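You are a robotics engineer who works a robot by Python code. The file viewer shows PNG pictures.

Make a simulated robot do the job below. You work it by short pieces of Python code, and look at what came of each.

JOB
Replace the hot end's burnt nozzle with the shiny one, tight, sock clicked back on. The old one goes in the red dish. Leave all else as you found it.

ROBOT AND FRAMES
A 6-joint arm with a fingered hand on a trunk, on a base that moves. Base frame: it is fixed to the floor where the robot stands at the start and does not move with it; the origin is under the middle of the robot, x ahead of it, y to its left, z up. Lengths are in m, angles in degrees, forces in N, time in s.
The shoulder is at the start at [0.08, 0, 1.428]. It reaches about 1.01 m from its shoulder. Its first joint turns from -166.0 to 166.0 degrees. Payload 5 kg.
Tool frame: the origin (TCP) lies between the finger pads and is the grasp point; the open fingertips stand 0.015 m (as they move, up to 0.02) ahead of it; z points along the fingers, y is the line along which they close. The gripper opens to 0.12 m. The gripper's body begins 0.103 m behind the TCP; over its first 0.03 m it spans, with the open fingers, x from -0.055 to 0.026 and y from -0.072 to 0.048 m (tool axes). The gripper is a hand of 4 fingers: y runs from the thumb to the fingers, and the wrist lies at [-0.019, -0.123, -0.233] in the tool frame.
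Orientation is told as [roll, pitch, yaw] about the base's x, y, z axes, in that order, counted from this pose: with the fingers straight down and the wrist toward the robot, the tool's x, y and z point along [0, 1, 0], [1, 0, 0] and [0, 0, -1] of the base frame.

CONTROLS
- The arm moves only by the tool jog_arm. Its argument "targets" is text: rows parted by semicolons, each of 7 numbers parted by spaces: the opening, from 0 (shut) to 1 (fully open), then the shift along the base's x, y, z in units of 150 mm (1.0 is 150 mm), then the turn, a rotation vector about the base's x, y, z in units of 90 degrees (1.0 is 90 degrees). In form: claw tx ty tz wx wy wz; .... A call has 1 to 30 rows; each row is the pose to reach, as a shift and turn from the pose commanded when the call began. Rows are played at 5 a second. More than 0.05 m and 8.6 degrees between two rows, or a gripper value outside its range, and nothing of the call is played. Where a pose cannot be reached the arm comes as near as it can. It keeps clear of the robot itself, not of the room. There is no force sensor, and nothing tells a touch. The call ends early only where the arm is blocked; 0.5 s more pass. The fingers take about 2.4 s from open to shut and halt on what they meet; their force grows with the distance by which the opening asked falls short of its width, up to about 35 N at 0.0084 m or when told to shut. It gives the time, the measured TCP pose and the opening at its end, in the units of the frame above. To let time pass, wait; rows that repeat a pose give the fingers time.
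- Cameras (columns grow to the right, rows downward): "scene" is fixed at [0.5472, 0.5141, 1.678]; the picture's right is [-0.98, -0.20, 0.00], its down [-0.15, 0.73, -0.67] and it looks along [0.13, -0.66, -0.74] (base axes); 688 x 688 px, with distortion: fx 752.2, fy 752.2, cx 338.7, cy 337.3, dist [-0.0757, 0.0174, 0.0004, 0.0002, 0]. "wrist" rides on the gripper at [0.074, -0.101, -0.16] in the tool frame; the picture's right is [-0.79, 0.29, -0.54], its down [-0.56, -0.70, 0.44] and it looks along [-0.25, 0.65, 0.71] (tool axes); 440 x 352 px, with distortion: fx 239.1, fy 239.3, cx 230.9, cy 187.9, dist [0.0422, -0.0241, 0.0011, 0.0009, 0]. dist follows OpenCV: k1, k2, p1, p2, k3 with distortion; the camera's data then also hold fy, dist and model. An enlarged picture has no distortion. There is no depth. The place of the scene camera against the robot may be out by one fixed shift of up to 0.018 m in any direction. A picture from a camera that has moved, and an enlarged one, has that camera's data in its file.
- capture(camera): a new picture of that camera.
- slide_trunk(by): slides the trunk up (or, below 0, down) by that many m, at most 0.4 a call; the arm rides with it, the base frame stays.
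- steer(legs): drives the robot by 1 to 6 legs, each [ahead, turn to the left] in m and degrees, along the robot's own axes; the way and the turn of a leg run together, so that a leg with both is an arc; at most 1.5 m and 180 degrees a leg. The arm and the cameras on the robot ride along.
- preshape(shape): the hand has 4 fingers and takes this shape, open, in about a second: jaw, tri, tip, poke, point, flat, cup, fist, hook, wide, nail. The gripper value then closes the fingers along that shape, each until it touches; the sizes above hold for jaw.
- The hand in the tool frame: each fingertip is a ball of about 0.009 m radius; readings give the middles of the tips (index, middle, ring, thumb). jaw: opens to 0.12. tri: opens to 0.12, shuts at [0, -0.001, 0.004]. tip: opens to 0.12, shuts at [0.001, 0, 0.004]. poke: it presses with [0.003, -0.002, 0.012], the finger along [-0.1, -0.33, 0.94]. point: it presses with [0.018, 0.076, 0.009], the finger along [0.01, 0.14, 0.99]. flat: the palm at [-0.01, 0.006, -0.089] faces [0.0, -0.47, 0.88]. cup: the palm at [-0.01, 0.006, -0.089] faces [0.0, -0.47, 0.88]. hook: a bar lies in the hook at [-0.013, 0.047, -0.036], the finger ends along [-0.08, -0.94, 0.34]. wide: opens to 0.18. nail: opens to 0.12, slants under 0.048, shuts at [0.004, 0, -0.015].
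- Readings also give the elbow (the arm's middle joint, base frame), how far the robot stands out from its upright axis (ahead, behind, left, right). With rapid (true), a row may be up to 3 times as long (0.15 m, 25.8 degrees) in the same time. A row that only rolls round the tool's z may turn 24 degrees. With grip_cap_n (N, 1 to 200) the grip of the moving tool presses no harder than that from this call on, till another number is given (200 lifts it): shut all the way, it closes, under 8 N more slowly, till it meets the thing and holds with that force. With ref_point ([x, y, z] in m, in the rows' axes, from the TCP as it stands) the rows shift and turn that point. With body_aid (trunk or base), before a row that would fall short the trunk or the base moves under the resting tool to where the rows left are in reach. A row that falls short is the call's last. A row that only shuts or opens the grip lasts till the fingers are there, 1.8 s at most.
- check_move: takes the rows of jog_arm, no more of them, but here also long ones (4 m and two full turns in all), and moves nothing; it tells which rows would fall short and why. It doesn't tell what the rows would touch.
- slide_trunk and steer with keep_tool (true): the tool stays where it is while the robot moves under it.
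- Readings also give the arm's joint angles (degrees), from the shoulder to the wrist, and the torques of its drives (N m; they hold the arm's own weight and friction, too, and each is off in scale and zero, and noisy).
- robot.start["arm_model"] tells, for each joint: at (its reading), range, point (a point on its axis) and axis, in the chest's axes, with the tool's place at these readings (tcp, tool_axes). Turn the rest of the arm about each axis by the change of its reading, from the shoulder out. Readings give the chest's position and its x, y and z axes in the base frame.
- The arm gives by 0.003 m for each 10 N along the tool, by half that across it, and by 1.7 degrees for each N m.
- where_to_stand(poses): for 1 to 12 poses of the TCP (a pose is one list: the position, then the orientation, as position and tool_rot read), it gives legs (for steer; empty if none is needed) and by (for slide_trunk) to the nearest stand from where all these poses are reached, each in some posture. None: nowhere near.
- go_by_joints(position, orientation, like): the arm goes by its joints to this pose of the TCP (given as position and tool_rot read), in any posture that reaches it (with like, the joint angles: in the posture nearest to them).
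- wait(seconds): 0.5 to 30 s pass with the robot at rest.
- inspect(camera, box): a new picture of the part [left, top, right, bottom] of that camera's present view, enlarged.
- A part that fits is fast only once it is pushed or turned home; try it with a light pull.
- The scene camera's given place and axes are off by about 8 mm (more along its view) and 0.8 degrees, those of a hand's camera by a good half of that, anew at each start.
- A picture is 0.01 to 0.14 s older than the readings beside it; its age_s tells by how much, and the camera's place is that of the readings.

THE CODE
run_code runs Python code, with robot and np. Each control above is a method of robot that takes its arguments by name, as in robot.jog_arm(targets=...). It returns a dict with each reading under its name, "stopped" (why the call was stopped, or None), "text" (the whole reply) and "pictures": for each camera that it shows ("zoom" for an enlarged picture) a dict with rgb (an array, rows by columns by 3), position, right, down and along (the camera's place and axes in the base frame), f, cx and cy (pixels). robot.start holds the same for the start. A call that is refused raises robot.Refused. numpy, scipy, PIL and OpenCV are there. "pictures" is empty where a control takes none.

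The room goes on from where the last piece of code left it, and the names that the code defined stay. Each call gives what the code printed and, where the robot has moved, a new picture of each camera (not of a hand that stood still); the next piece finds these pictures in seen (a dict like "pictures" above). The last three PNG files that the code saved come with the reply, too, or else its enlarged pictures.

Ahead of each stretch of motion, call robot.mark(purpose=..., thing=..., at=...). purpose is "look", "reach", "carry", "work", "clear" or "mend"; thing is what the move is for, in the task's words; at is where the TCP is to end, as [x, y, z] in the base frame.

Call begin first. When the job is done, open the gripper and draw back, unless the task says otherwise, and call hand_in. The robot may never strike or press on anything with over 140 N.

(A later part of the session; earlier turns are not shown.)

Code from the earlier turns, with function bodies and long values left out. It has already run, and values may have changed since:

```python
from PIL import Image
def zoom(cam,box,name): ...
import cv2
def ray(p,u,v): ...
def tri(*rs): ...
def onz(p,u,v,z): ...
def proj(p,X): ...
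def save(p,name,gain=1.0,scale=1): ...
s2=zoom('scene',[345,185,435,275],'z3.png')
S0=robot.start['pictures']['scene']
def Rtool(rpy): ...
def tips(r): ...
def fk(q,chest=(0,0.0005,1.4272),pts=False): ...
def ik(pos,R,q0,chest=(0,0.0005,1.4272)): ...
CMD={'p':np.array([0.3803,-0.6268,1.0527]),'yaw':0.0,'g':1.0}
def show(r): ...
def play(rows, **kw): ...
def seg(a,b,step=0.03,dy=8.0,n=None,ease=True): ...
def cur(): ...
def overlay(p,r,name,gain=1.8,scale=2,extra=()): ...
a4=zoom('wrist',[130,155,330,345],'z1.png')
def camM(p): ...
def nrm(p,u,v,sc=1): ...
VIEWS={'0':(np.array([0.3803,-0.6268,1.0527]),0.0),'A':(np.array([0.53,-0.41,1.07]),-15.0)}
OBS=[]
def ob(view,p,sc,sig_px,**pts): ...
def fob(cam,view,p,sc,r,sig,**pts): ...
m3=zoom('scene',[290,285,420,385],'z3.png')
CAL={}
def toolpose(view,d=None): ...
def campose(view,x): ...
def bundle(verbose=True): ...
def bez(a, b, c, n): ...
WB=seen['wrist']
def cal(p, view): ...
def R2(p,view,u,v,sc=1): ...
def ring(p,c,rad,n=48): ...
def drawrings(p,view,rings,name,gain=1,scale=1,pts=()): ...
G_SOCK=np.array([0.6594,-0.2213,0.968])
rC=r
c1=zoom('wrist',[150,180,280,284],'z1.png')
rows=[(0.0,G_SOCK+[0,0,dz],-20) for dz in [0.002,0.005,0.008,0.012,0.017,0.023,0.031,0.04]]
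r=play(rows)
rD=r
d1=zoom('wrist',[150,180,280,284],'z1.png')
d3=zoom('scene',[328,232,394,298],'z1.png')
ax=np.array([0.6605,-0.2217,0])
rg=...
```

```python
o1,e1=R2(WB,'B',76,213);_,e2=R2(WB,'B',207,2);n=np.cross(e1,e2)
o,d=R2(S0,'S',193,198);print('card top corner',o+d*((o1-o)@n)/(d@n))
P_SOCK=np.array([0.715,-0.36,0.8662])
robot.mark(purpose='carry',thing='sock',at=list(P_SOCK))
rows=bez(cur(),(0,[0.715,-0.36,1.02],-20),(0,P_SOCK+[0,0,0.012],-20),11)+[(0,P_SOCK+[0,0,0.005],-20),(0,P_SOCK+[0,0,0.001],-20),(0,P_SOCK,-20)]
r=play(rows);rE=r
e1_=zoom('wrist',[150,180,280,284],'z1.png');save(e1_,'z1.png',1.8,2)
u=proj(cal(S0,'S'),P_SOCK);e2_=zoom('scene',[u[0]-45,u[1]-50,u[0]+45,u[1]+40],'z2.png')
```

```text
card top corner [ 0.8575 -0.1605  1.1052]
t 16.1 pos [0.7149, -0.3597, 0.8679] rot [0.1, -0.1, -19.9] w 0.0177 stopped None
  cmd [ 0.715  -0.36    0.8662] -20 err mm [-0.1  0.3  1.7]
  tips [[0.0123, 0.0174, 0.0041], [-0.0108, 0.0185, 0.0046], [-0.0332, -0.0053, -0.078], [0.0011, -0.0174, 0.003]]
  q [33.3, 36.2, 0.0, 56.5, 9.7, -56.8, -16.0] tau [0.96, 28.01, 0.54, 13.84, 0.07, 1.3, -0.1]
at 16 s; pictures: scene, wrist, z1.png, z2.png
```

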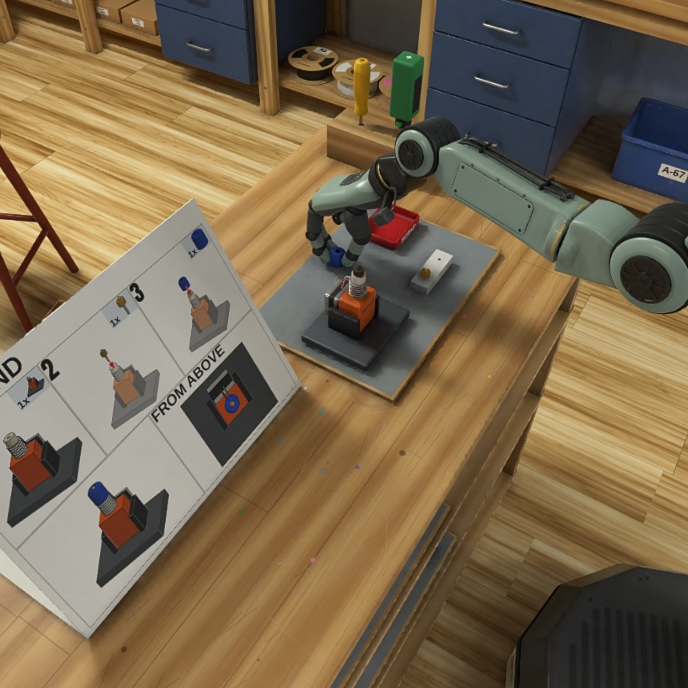

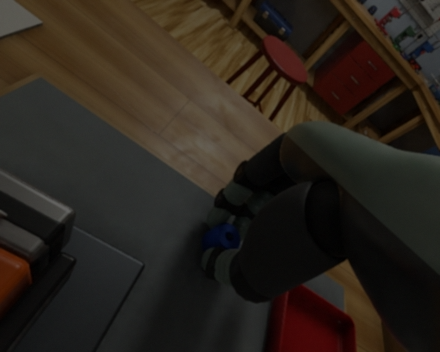

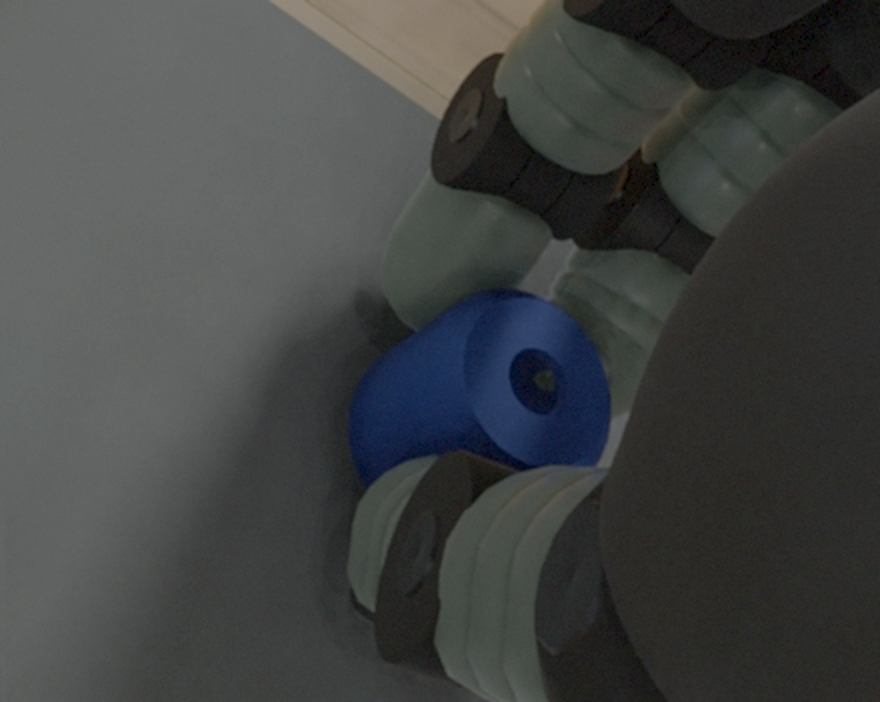

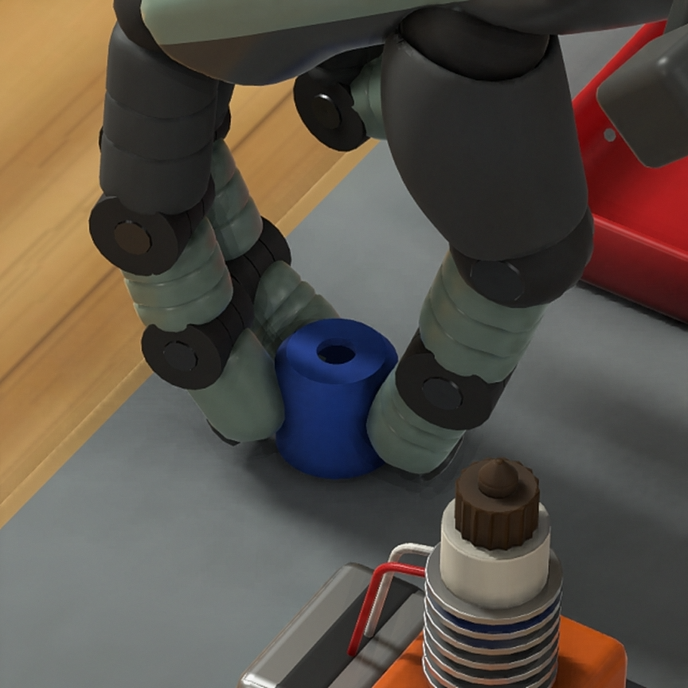

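```python
def ydir(y): return np.array([np.cos(np.radians(y)),np.sin(np.radians(y)),0])
def xdir(y): return np.array([-np.sin(np.radians(y)),np.cos(np.radians(y)),0])
AX=np.array([0.6605,-0.2217,0.])
def at(c,z,y,off=(0,0.003)): # TCP such that the tool point off lies on the axis through c
    return np.array([c[0],c[1],z])-off[0]*xdir(y)-off[1]*ydir(y)
robot.mark(purpose='clear',thing='sock',at=list(P_SOCK+[0,0,0.04]))
r=play([(0.34,P_SOCK,-20)]+[(0.34,P_SOCK+[0,0,dz],-20) for dz in (0.01,0.03)])
end=at(AX,1.003,-105)
robot.mark(purpose='reach',thing='burnt nozzle',at=list(at(AX,0.976,-105)))
def bez3(a,b,c,d,n):
    out=[]
    for s in np.arange(1,n+1)/n:
        w=np.array([(1-s)**3,3*s*(1-s)**2,3*s*s*(1-s),s**3])
        out.append((w@[k[0] for k in (a,b,c,d)],w@np.array([k[1] for k in (a,b,c,d)],float),w@[k[2] for k in (a,b,c,d)]))
    return out
rows=bez3(cur(),(0.32,[0.715,-0.36,1.03],-48),(0.3,[0.675,-0.26,1.035],-77),(0.3,end,-105),11)
def txt(rows): return ';'.join('%.4f %.5f %.5f %.5f 0 0 %.5f'%(g,*((np.array(p)-CMD['p'])/0.15),(y-CMD['yaw'])/90) for g,p,y in rows)
for g,p,y in rows: print(round(g,2),p,round(y))
print(robot.check_move(targets=txt(rows+[(0.3,at(AX,0.976,-105),-105),(0.3,at(AX,0.976,-15),-15),(0.3,at(AX,0.976,75),75)]))['text'])
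r=play(rows);rF=r
```

```text
t 18.2 pos [0.7143, -0.3597, 0.897] rot [0.0, -0.2, -19.9] w 0.0433 stopped None
  cmd [ 0.715  -0.36    0.8962] -20 err mm [-0.7  0.3  0.8]
  tips [[0.0127, 0.03, 0.0047], [-0.0104, 0.0297, 0.0046], [-0.0332, -0.009, -0.0659], [-0.0001, -0.0312, 0.0024]]
  q [33.4, 36.0, 0.0, 62.0, 9.2, -61.9, -15.1] tau [0.96, 27.18, 1.25, 13.62, -0.03, 1.21, 0.06]
0.33 [ 0.7141 -0.3576  0.9296] -28
0.33 [ 0.7114 -0.351   0.957 ] -35
0.32 [ 0.7074 -0.3409  0.9788] -43
0.32 [ 0.7023 -0.328   0.9955] -51
0.31 [ 0.6964 -0.3129  1.0074] -59
0.31 [ 0.6901 -0.2965  1.0151] -66
0.31 [ 0.6835 -0.2794  1.0188] -74
0.3 [ 0.677  -0.2624  1.0191] -82
0.3 [ 0.671  -0.2462  1.0162] -90
0.3 [ 0.6656 -0.2314  1.0107] -97
0.3 [ 0.6613 -0.2188  1.003 ] -105
every row is in reach
fingertips at the last pose, as now bent (base frame): [[0.656, -0.193, 0.971], [0.678, -0.198, 0.972], [0.689, -0.242, 1.042], [0.651, -0.255, 0.973]]
t 20.9 pos [0.6608, -0.2202, 1.0038] rot [0.2, -0.3, -105.0] w 0.0369 stopped None
  cmd [ 0.6613 -0.2188  1.003 ] -105.0 err mm [-0.5 -1.4  0.8]
  tips [[0.0122, 0.0265, 0.0051], [-0.0106, 0.0273, 0.0041], [-0.0326, -0.0077, -0.0653], [0.0001, -0.0275, 0.0035]]
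  q [9.0, 37.2, 0.0, 78.0, -41.0, -113.2, 78.6] tau [1.36, 26.1, 0.47, 11.43, -1.59, 0.21, -0.02]
at 21 s; pictures: scene, wrist
```

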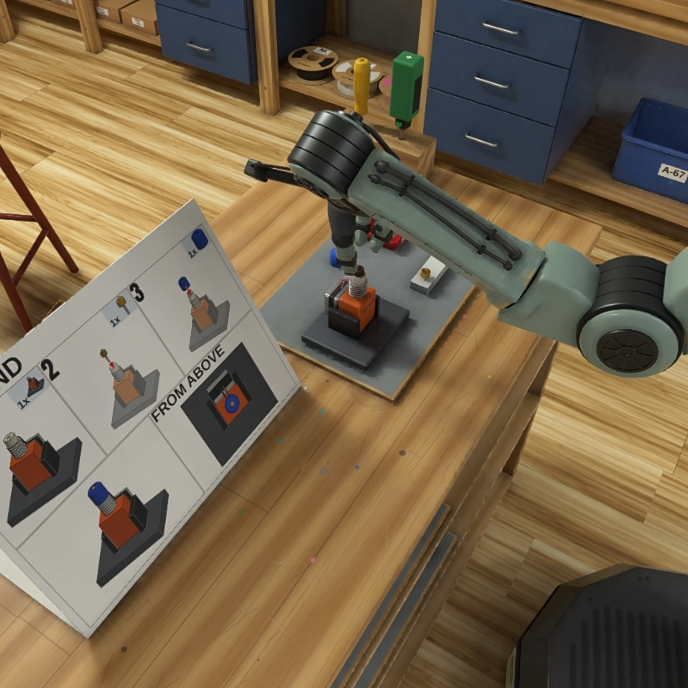

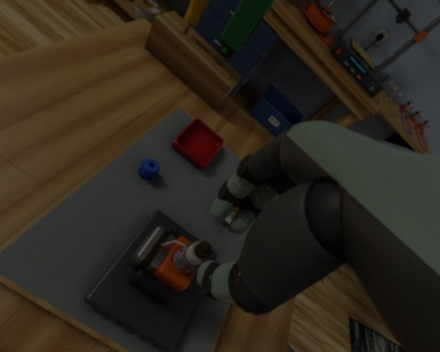

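```python
WF=seen['wrist'];VIEWS['F']=(CMD['p'].copy(),CMD['yaw'])
f1=zoom('wrist',[170,195,260,275],'z1.png');save(f1,'z1.png',1.8,2)
f2=zoom('wrist',[120,95,240,191],'z2.png');save(f2,'z2.png',1.8,2)
f3=zoom('scene',[320,225,400,305],'z3.png')
f4=zoom('wrist',[0,235,80,300],'z4.png');save(f4,'z4.png',1.8,2)
```

```text
at 21 s; pictures: z2.png, z3.png, z4.png
```

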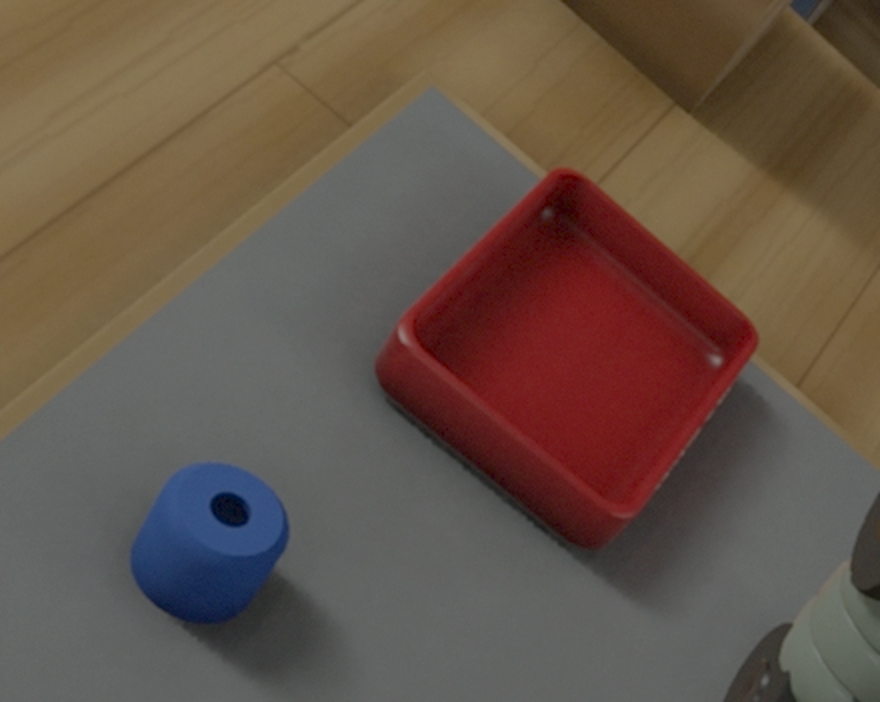

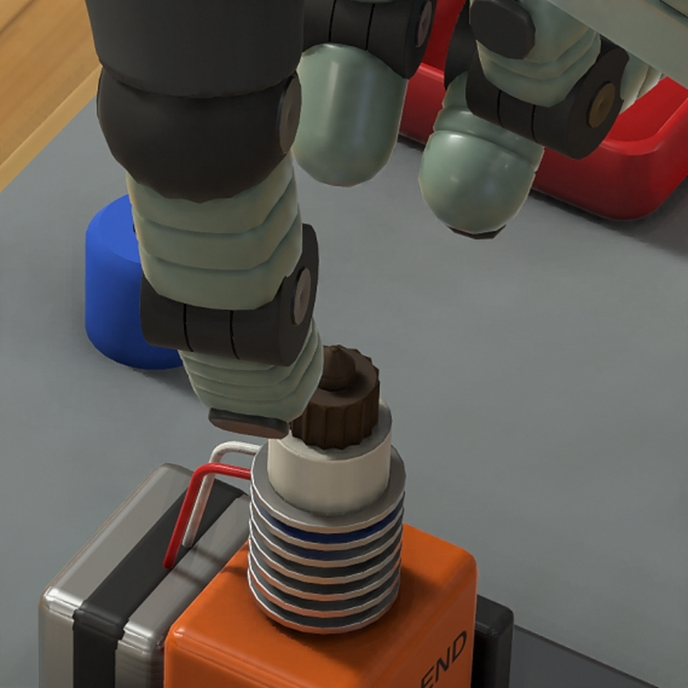

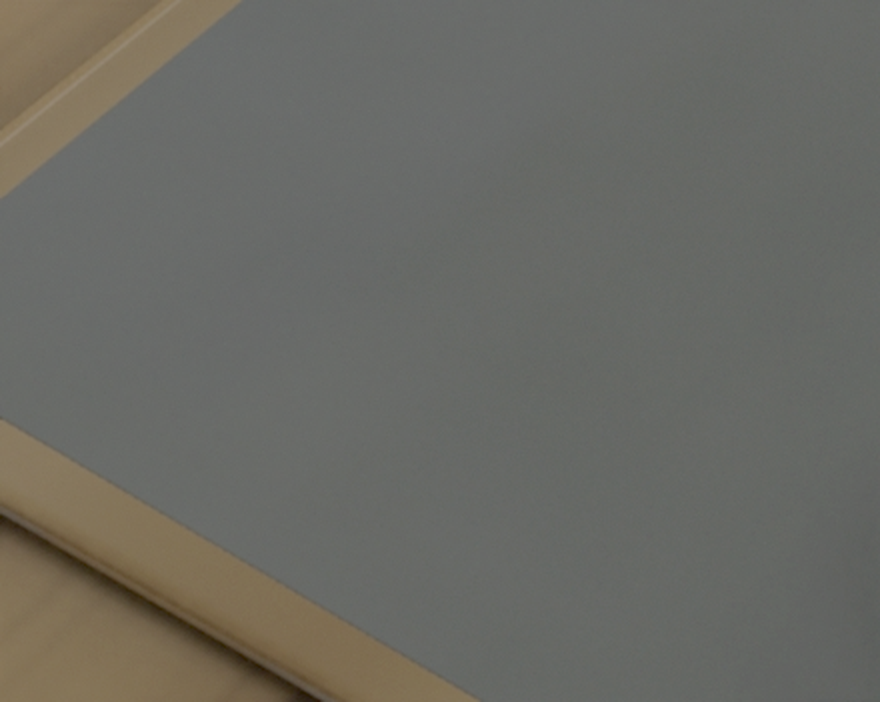

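View /workdir/runs/start0/z1.png

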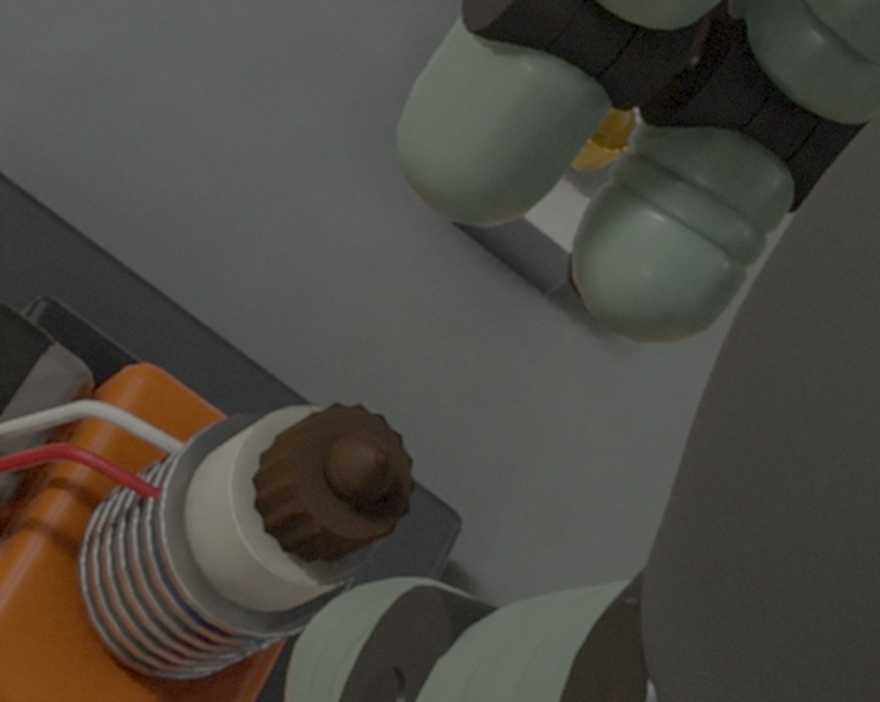

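```python
ob('F',f2,2,2,mFR=(433,87),sock2=(230,509));ob('F',f4,2,3,mFL=(-155.9,325));ob('F',f1,2,3,ntip=(376,456))
ob('S',d3,1,2,ntip=(321,347));ob('S',e2_,1,3,sock2=(336,350))
fob('W','F',f1,2,rF,0.0012,i=(481,141),m=(657,257))
fob('S','F',f3,1,rF,0.0012,i=(346,133),m=(474,180))
VIEWS['C']=(G_SOCK.copy(),-20.0);ob('C',c1,2,1.5,sock=(536,383))
OBS=[o for o in OBS if not (o[0]=='0' and o[1] in('mFR','mNR'))]
bundle(False)
sk=CAL['P']['sock'];ax=np.r_[sk[:2],0];zt=sk[2]
rg=[(ax+[0,0,zt-0.0027],0.0075),(ax+[0,0,zt-0.0117],0.0075),(ax+[0,0,zt-0.0117],0.0097),(ax+[0,0,zt-0.0227],0.0097)]
drawrings(f1,'F',rg,'z1.png',1.8,2,pts=[CAL['P']['ntip']]);drawrings(d3,'S',rg,'z2.png',pts=[CAL['P']['ntip']])
```

```text
cost 16.7385339039155
S [  1.5   8.7 -12. ] [-0.24  0.7  -0.08] sd [2.8 2.2 4. ]
W [-2.4  3.7 -4. ] [-0.34 -0.36  0.42] sd [1.1 1.  0.8]
0 [ 0.1  0.  -0.3] [-0.04  0.01 -0.01] sd [0.5 0.5 0.5]
A [-0.  -0.2 -0. ] [ 0.    0.01 -0.08] sd [0.4 0.4 0.4]
B [0.5 0.3 0.1] [0.03 0.   0.01] sd [0.4 0.4 0.4]
F [-0.5 -0.5  0.6] [-0.08  0.01  0.04] sd [0.5 0.5 0.5]
C [-0.1  0.3 -0.2] [-0. -0.  0.] sd [0.4 0.4 0.5]
c1 [ 0.5644 -0.4088  0.8655] [0.5 0.6 0.9]
c2 [ 0.5368 -0.3986  0.8656] [0.5 0.6 0.9]
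c2b [ 0.5366 -0.3986  0.8504] [0.5 0.6 1. ]
c3 [ 0.5683 -0.3148  0.8657] [0.5 0.6 0.9]
c3b [ 0.5678 -0.3151  0.8504] [0.5 0.6 0.9]
c4 [ 0.5959 -0.3252  0.8657] [0.5 0.6 0.9]
hole [ 0.5576 -0.3853  0.8657] [0.5 0.6 0.9]
mFL [ 0.8254 -0.1977  0.8502] [0.8 0.7 1. ]
mFR [ 0.6988 -0.5335  0.8502] [0.8 1.2 1.1]
mNL [ 0.5915 -0.1105  0.8501] [0.7 0.8 1. ]
mNR [ 0.4653 -0.4462  0.8502] [0.7 0.9 1. ]
ntip [ 0.662  -0.2218  0.9782] [0.5 0.7 1. ]
sock [ 0.6616 -0.2218  0.9752] [0.5 0.7 0.8]
sock2 [ 0.7175 -0.3582  0.8765] [0.6 1.8 2.1]
spotD [ 0.6844 -0.1248  0.8423] [0.7 0.8 1.3]
spotW [ 0.7123 -0.1053  0.8424] [0.8 0.8 1.3]
tip [ 0.5753 -0.3386  0.8851] [0.5 0.6 0.9]
at 21 s; pictures: z1.png, z2.png
```

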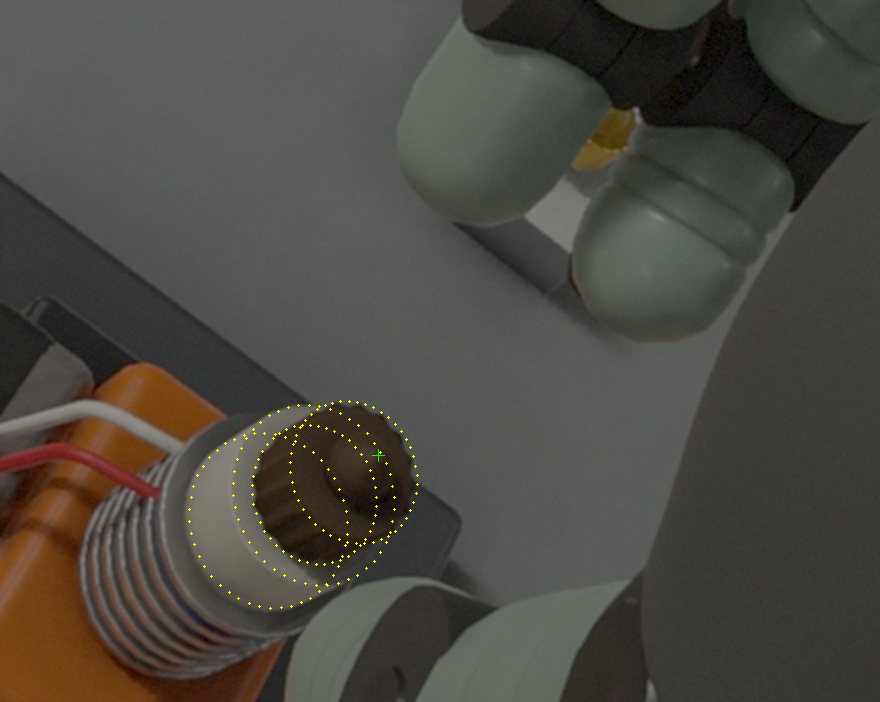

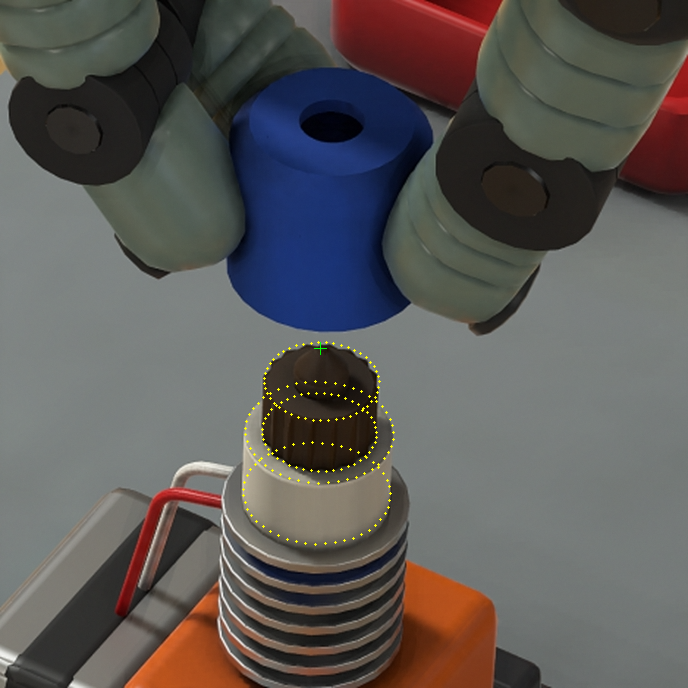

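```python
AX=np.array([0.6618,-0.2218,0.]);OFF=(0.0003,0.0028);ZG=0.9745
g=at(AX,ZG,-105,OFF)
robot.mark(purpose='reach',thing='burnt nozzle',at=list(g))
r=play(seg(cur(),(0.26,g,-105),n=4)+[(0,g,-105)]*2,grip_cap_n=20);rG=r
def look(n1='z1.png',n2='z2.png',sbox=(320,232,400,312)):
    a=zoom('wrist',[170,195,260,275],n1);save(a,n1,1.8,2)
    b=zoom('scene',list(sbox),n2);return a,b
g1,g2=look()
```

```text
t 24.1 pos [0.6623, -0.2189, 0.9753] rot [0.0, -0.4, -104.8] w 0.0052 stopped None
  cmd [ 0.6622 -0.219   0.9745] -105 err mm [0.1 0.1 0.8]
  tips [[0.0121, 0.009, 0.0046], [-0.0117, 0.0135, 0.0056], [-0.0329, -0.0082, -0.0737], [-0.0004, -0.011, 0.0028]]
  q [8.9, 36.2, 0.0, 74.8, -40.0, -110.1, 81.2] tau [-0.53, 24.55, 0.35, 11.95, -1.15, 0.39, -0.01]
at 24 s; pictures: scene, wrist, z1.png, z2.png
```

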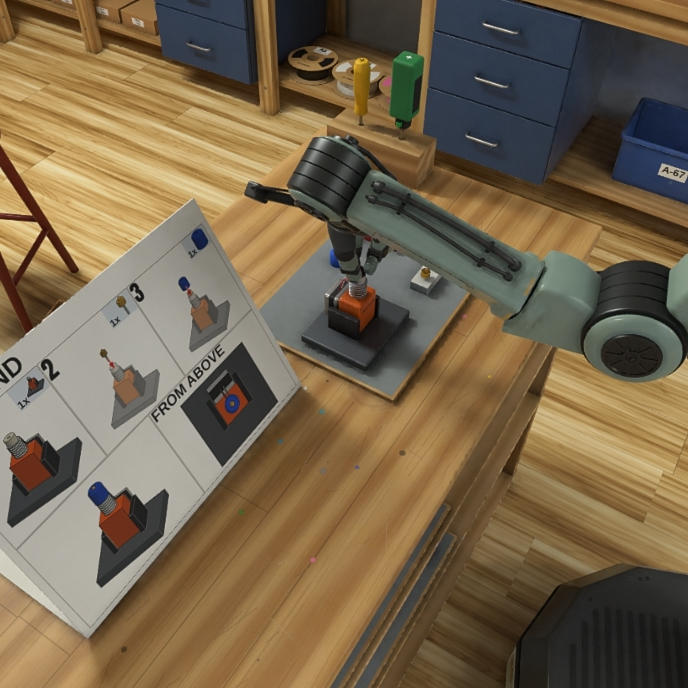

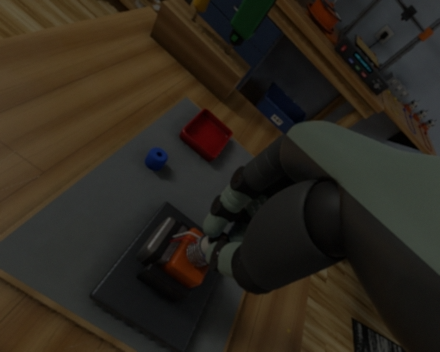

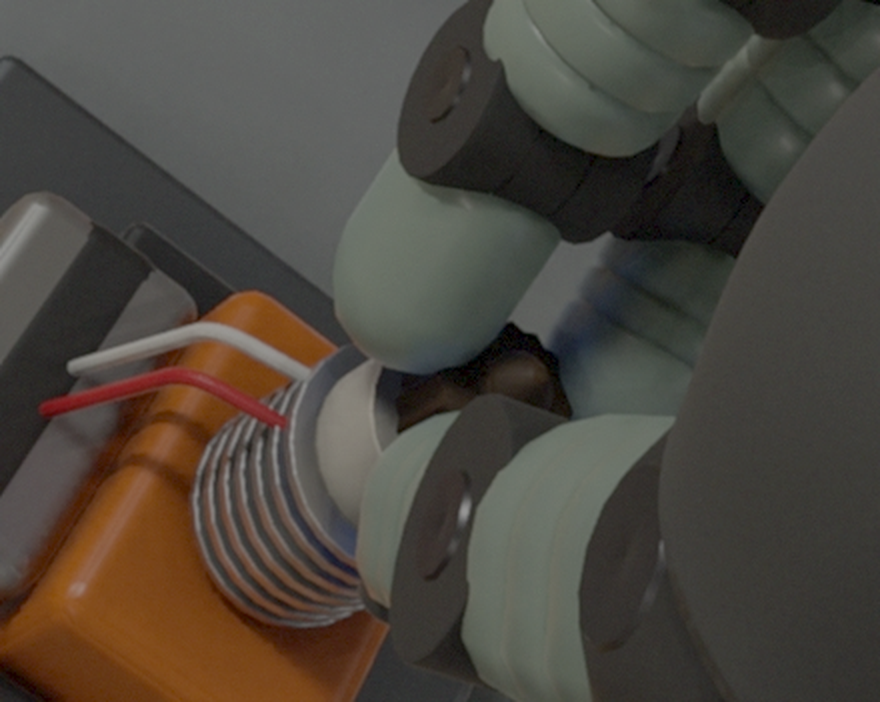

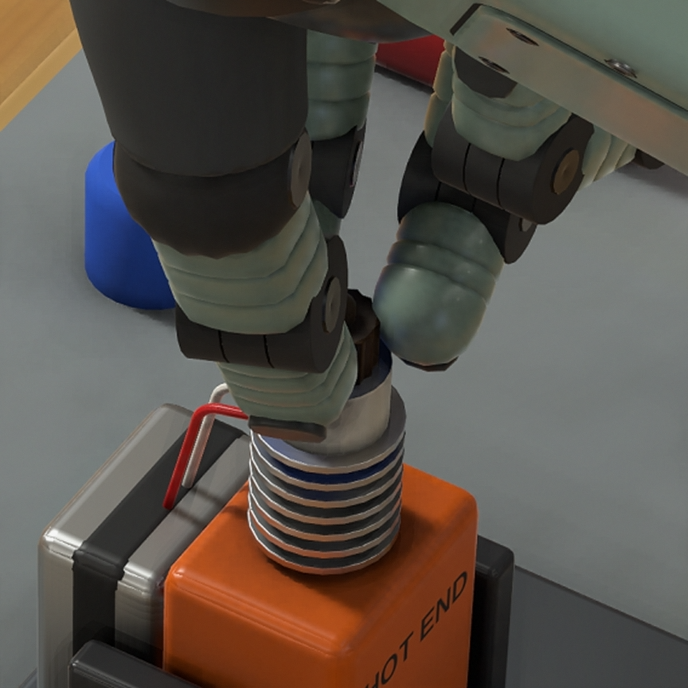

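```python
def hot(z0=0):
    return [(AX+[0,0,0.9725+z0],0.0075),(AX+[0,0,0.9635],0.0097),(AX+[0,0,0.9525],0.0097),(AX+[0,0,0.9522],0.0125)]
drawrings(g1,(CMD['p'],CMD['yaw']),hot(),'z1.png',2.4,2,pts=[AX+[0,0,0.9782]])
drawrings(g2,'S',hot(),'z2.png',pts=list(tips(rG)))
def circ(r):
    T=np.array(r['fingertips'])[[0,1,3],:2]
    A=2*(T[:2]-T[2]);b=(T[:2]**2).sum(1)-(T[2]**2).sum();c=np.linalg.solve(A,b)
    return (c*1000).round(1),round(np.linalg.norm(T[0]-c)*1000,1)
print(circ(rG),circ(rC),circ(rD),circ(rE))
```

```text
(array([-1.3,  3.5]), np.float64(14.5)) (array([0.2, 2.1]), np.float64(19.5)) (array([-0.1,  2.2]), np.float64(19.6)) (array([-0. ,  2.2]), np.float64(19.6))
at 24 s; pictures: z1.png, z2.png
```

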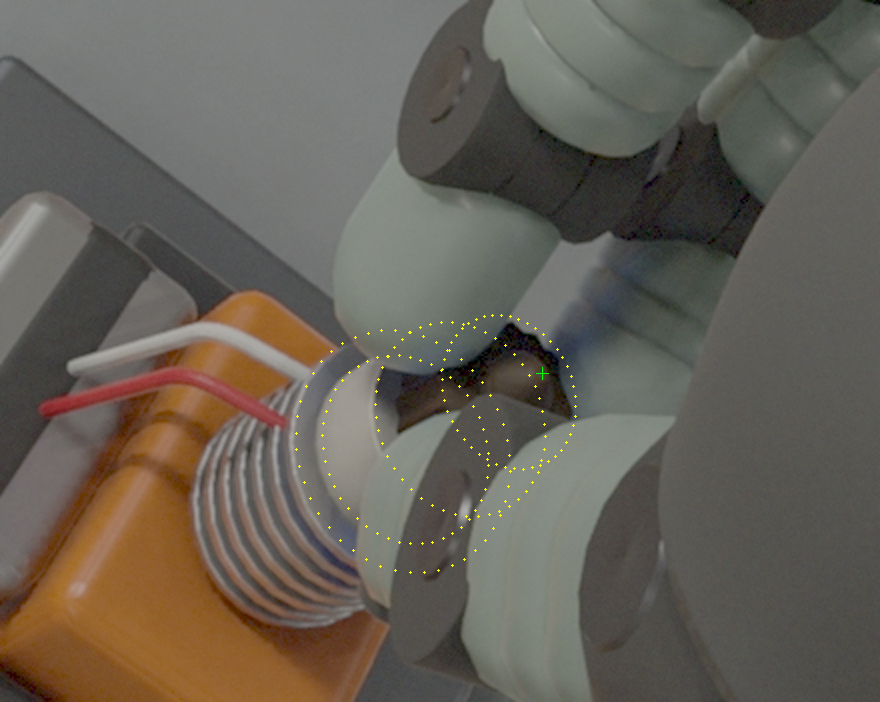

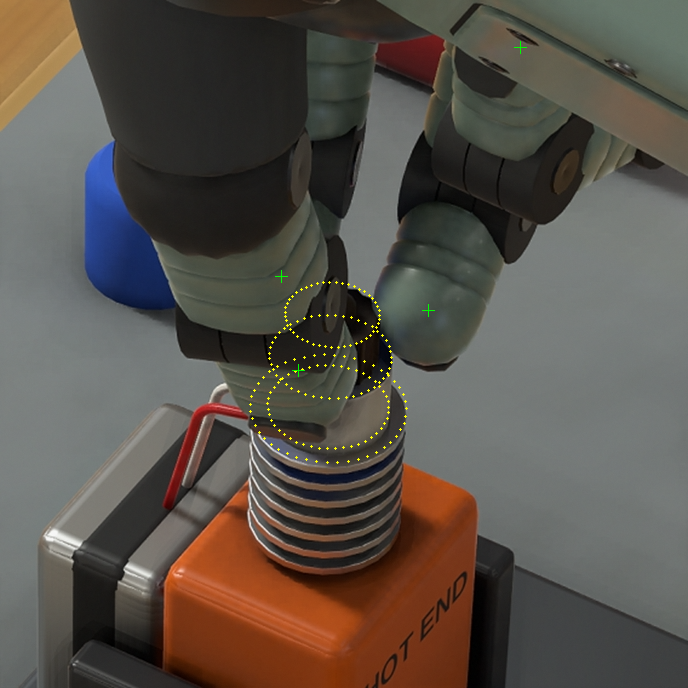

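```python
def turn(y0,y1,z0,z1,g=0.0,dy=8.0,c=None,off=None):
    n=int(np.ceil(abs(y1-y0)/dy-1e-9))
    return [(g,at(AX if c is None else c,z0+(z1-z0)*s,y0+(y1-y0)*s,OFF if off is None else off),y0+(y1-y0)*s) for s in np.arange(1,n+1)/n]
robot.mark(purpose='work',thing='burnt nozzle',at=list(at(AX,ZG+0.0006,75,OFF)))
r=play(turn(-105,-57,ZG,ZG+0.0002,dy=6));print(circ(r))
h1,h2=look()
h3=zoom('scene',[290,285,420,385],'z3.png')
print('diff',np.abs(h3['rgb'][300:].astype(int)-m3['rgb'][300:]).mean())
```

```text
t 26.2 pos [0.658, -0.2218, 0.9748] rot [-0.1, 0.0, -57.1] w 0.0041 stopped None
  cmd [ 0.66   -0.2196  0.9747] -57.0 err mm [-2.  -2.2  0.1]
  tips [[0.0114, 0.014, 0.0059], [-0.0116, 0.0078, 0.0035], [-0.0331, -0.0042, -0.0786], [0.0049, -0.0115, 0.0026]]
  q [14.4, 23.6, 0.0, 96.6, -24.2, -91.1, 35.8] tau [-2.06, 24.02, 0.9, 14.48, 0.22, 2.43, 0.3]
(array([2.1, 2.8]), np.float64(14.6))
diff 2.373688863581875
at 26 s; pictures: scene, wrist, z1.png, z2.png, z3.png
```

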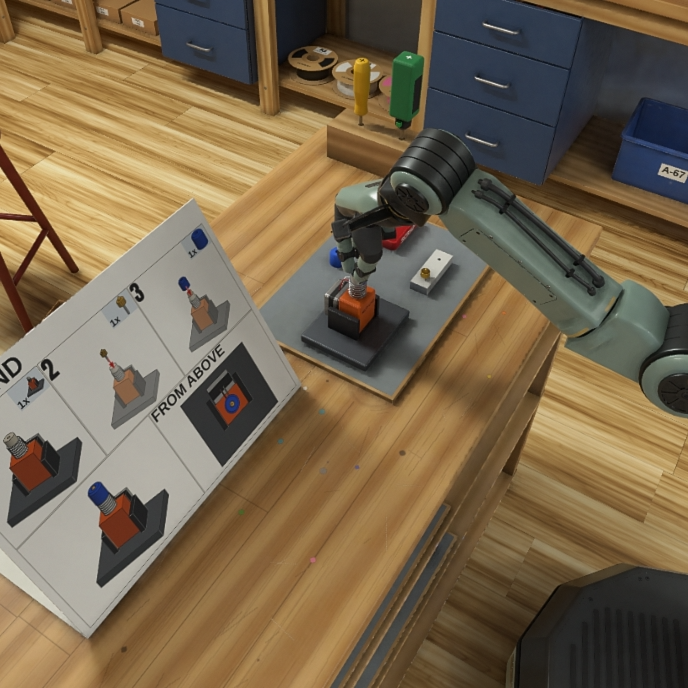

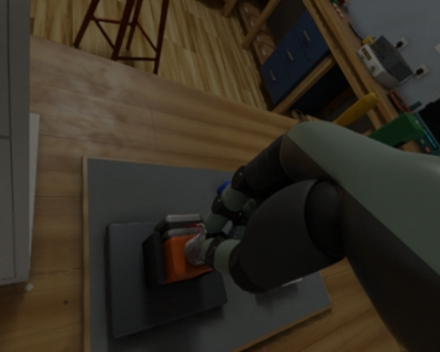

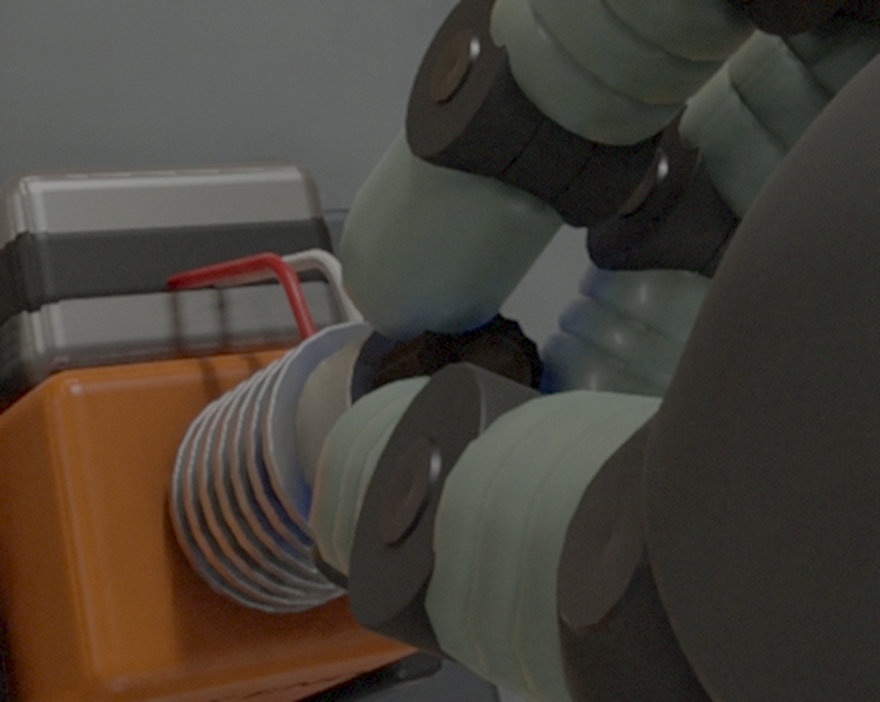

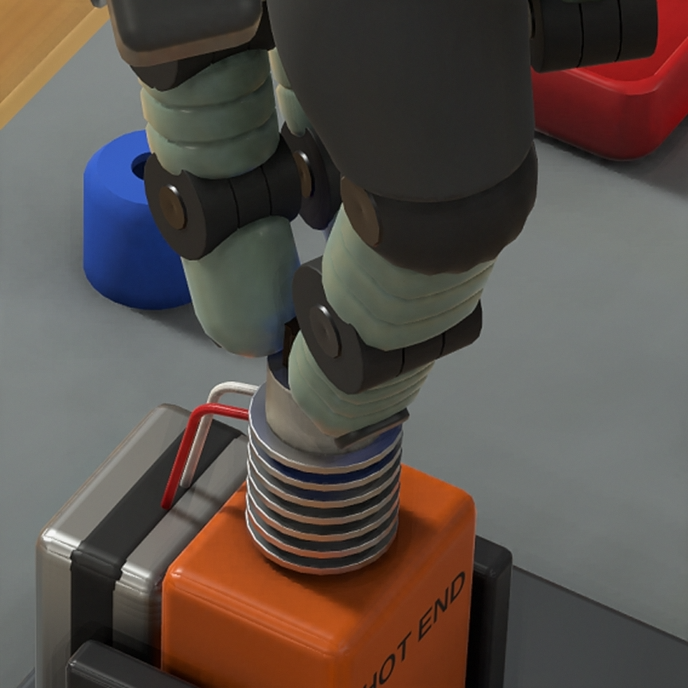

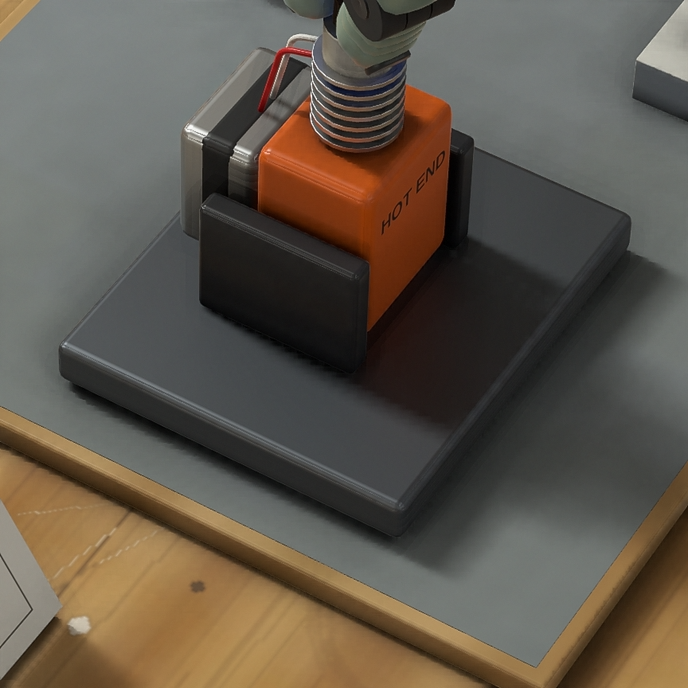

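```python
def shift(a,b,box):
    l,t,r_,bt=box
    A=cv2.cvtColor(a['rgb'][t:bt,l:r_],cv2.COLOR_RGB2GRAY).astype(np.float32);B=cv2.cvtColor(b['rgb'][t:bt,l:r_],cv2.COLOR_RGB2GRAY).astype(np.float32)
    w=cv2.createHanningWindow(A.shape[::-1],cv2.CV_32F)
    return np.round(cv2.phaseCorrelate(A,B,w)[0],2)
print('floor',shift(S0,seen['scene'],(0,0,250,190)),'table',shift(S0,seen['scene'],(200,400,450,600)),'zoom base',shift(m3,h3,(40,200,640,560)),'zoom table',shift(m3,h3,(0,500,300,688)))
r=play(turn(-57,-1,ZG+0.0002,ZG+0.0008,dy=7));print(circ(r))
h1,h2=look(sbox=(336,248,380,292))
```

```text
floor [-0.01 -0.01] table [-0.03 -0.01] zoom base [-1.16  0.27] zoom table [0.02 0.06]
t 28.3 pos [0.6584, -0.2225, 0.9756] rot [-0.1, -0.3, -1.1] w 0.0032 stopped None
  cmd [ 0.659  -0.2221  0.9753] -1.0 err mm [-0.6 -0.4  0.3]
  tips [[0.0119, 0.012, 0.0043], [-0.0117, 0.0058, 0.0019], [-0.0331, -0.0042, -0.0786], [-0.0026, -0.009, 0.0022]]
  q [27.7, 23.8, 0.0, 96.4, 15.7, -86.2, -22.9] tau [-0.71, 25.5, 1.15, 14.2, 0.8, 2.2, 0.11]
(array([1.5, 3.7]), np.float64(13.3))
at 28 s; pictures: scene, wrist, z1.png, z2.png
```

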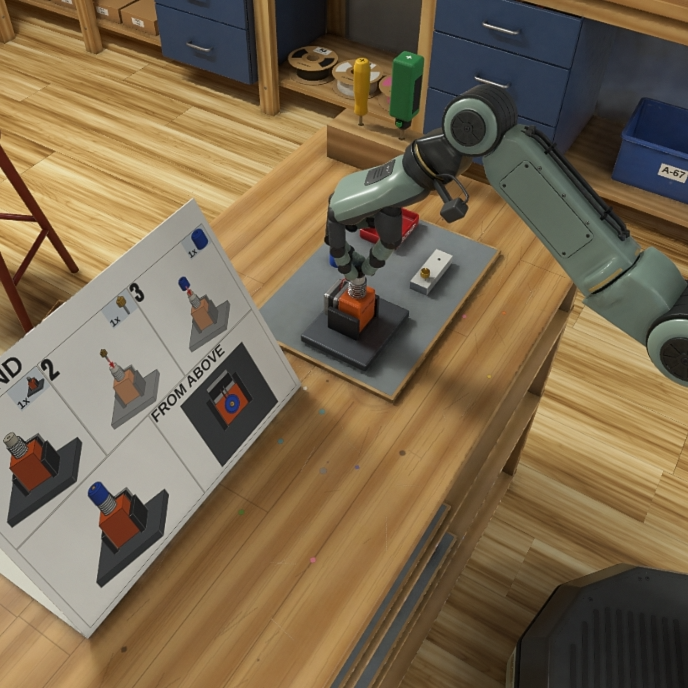

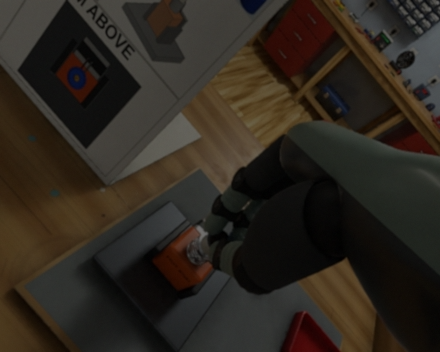

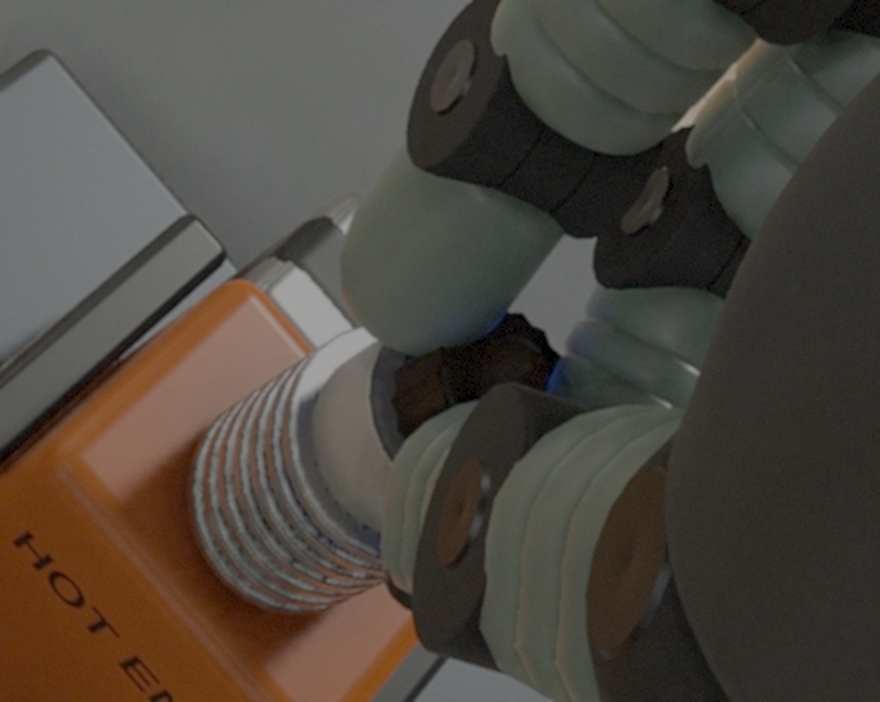

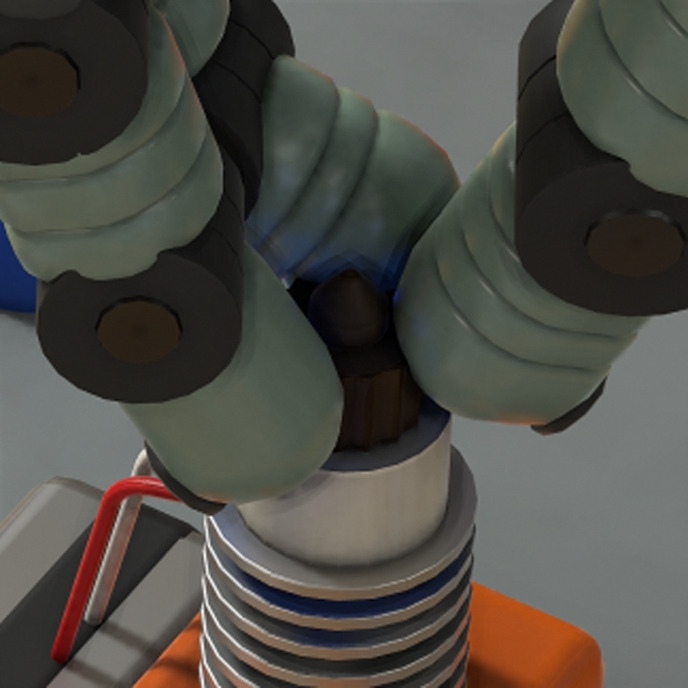

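```python
def warp(src,dst):
    s=dst['f']/src['f'];M=np.array([[s,0,dst['cx']-s*src['cx']],[0,s,dst['cy']-s*src['cy']]])
    return cv2.warpAffine(src['rgb'],M,dst['rgb'].shape[1::-1],flags=cv2.INTER_CUBIC)
def gam(a,g): return np.clip(255*(a/255.)**(1/g),0,255).astype(np.uint8)
def side(imgs,name,box=(230,230,480,520),g=2.0,sc=2):
    l,t,r_,b=box
    o=np.hstack([cv2.resize(gam(i[t:b,l:r_],g),None,fx=sc,fy=sc,interpolation=cv2.INTER_CUBIC) for i in imgs])
    Image.fromarray(o).save(name)
side([warp(d3,h2),h2['rgb']],'z1.png')
p=cal(h2,'S');print(proj(p,AX+[0,0,0.9782]),proj(p,AX+[0,0,0.9792]))
```

```text
[356.4155 274.3367] [356.7803 266.0641]
at 28 s; pictures: z1.png
```

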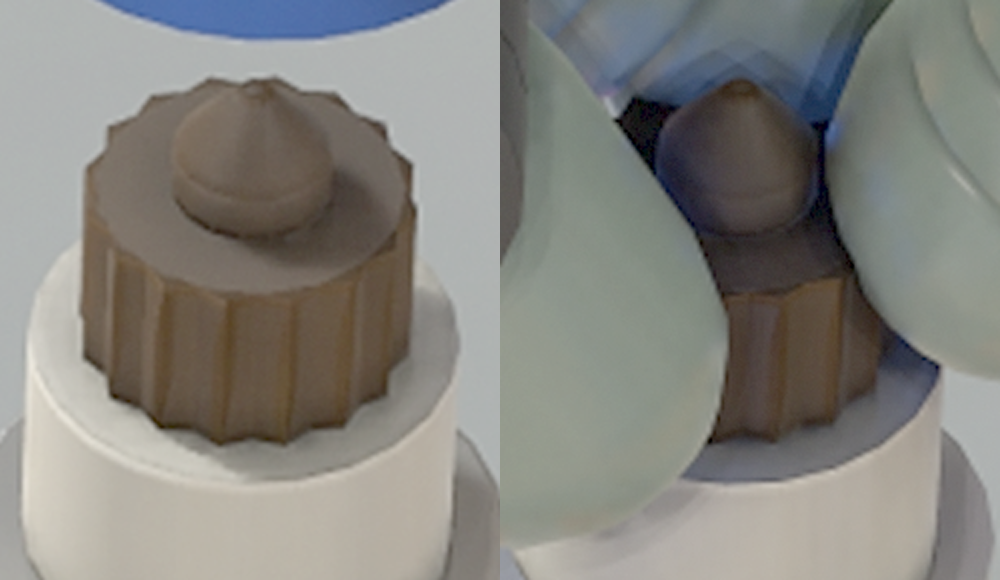

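```python
r=play(turn(-1,10.3,ZG+0.0008,ZG+0.0006,dy=7));print(circ(r))
i1,i2=look('z2.png','z3.png',sbox=(336,248,380,292))
side([h2['rgb'],i2['rgb']],'z1.png')
```

```text
t 29.5 pos [0.6576, -0.2227, 0.9754] rot [-0.1, 0.1, 10.6] w 0.0034 stopped None
  cmd [ 0.6591 -0.2226  0.9751] 10.3 err mm [-1.5 -0.1  0.3]
  tips [[0.0119, 0.012, 0.0043], [-0.0117, 0.0058, 0.0019], [-0.0331, -0.0042, -0.0786], [-0.0026, -0.009, 0.0022]]
  q [29.8, 26.2, 0.0, 92.5, 22.8, -88.9, -34.7] tau [-1.23, 24.22, 0.39, 13.85, 1.5, 2.18, 0.09]
(array([1.5, 3.7]), np.float64(13.3))
at 29 s; pictures: scene, wrist, z2.png, z3.png, z1.png
```

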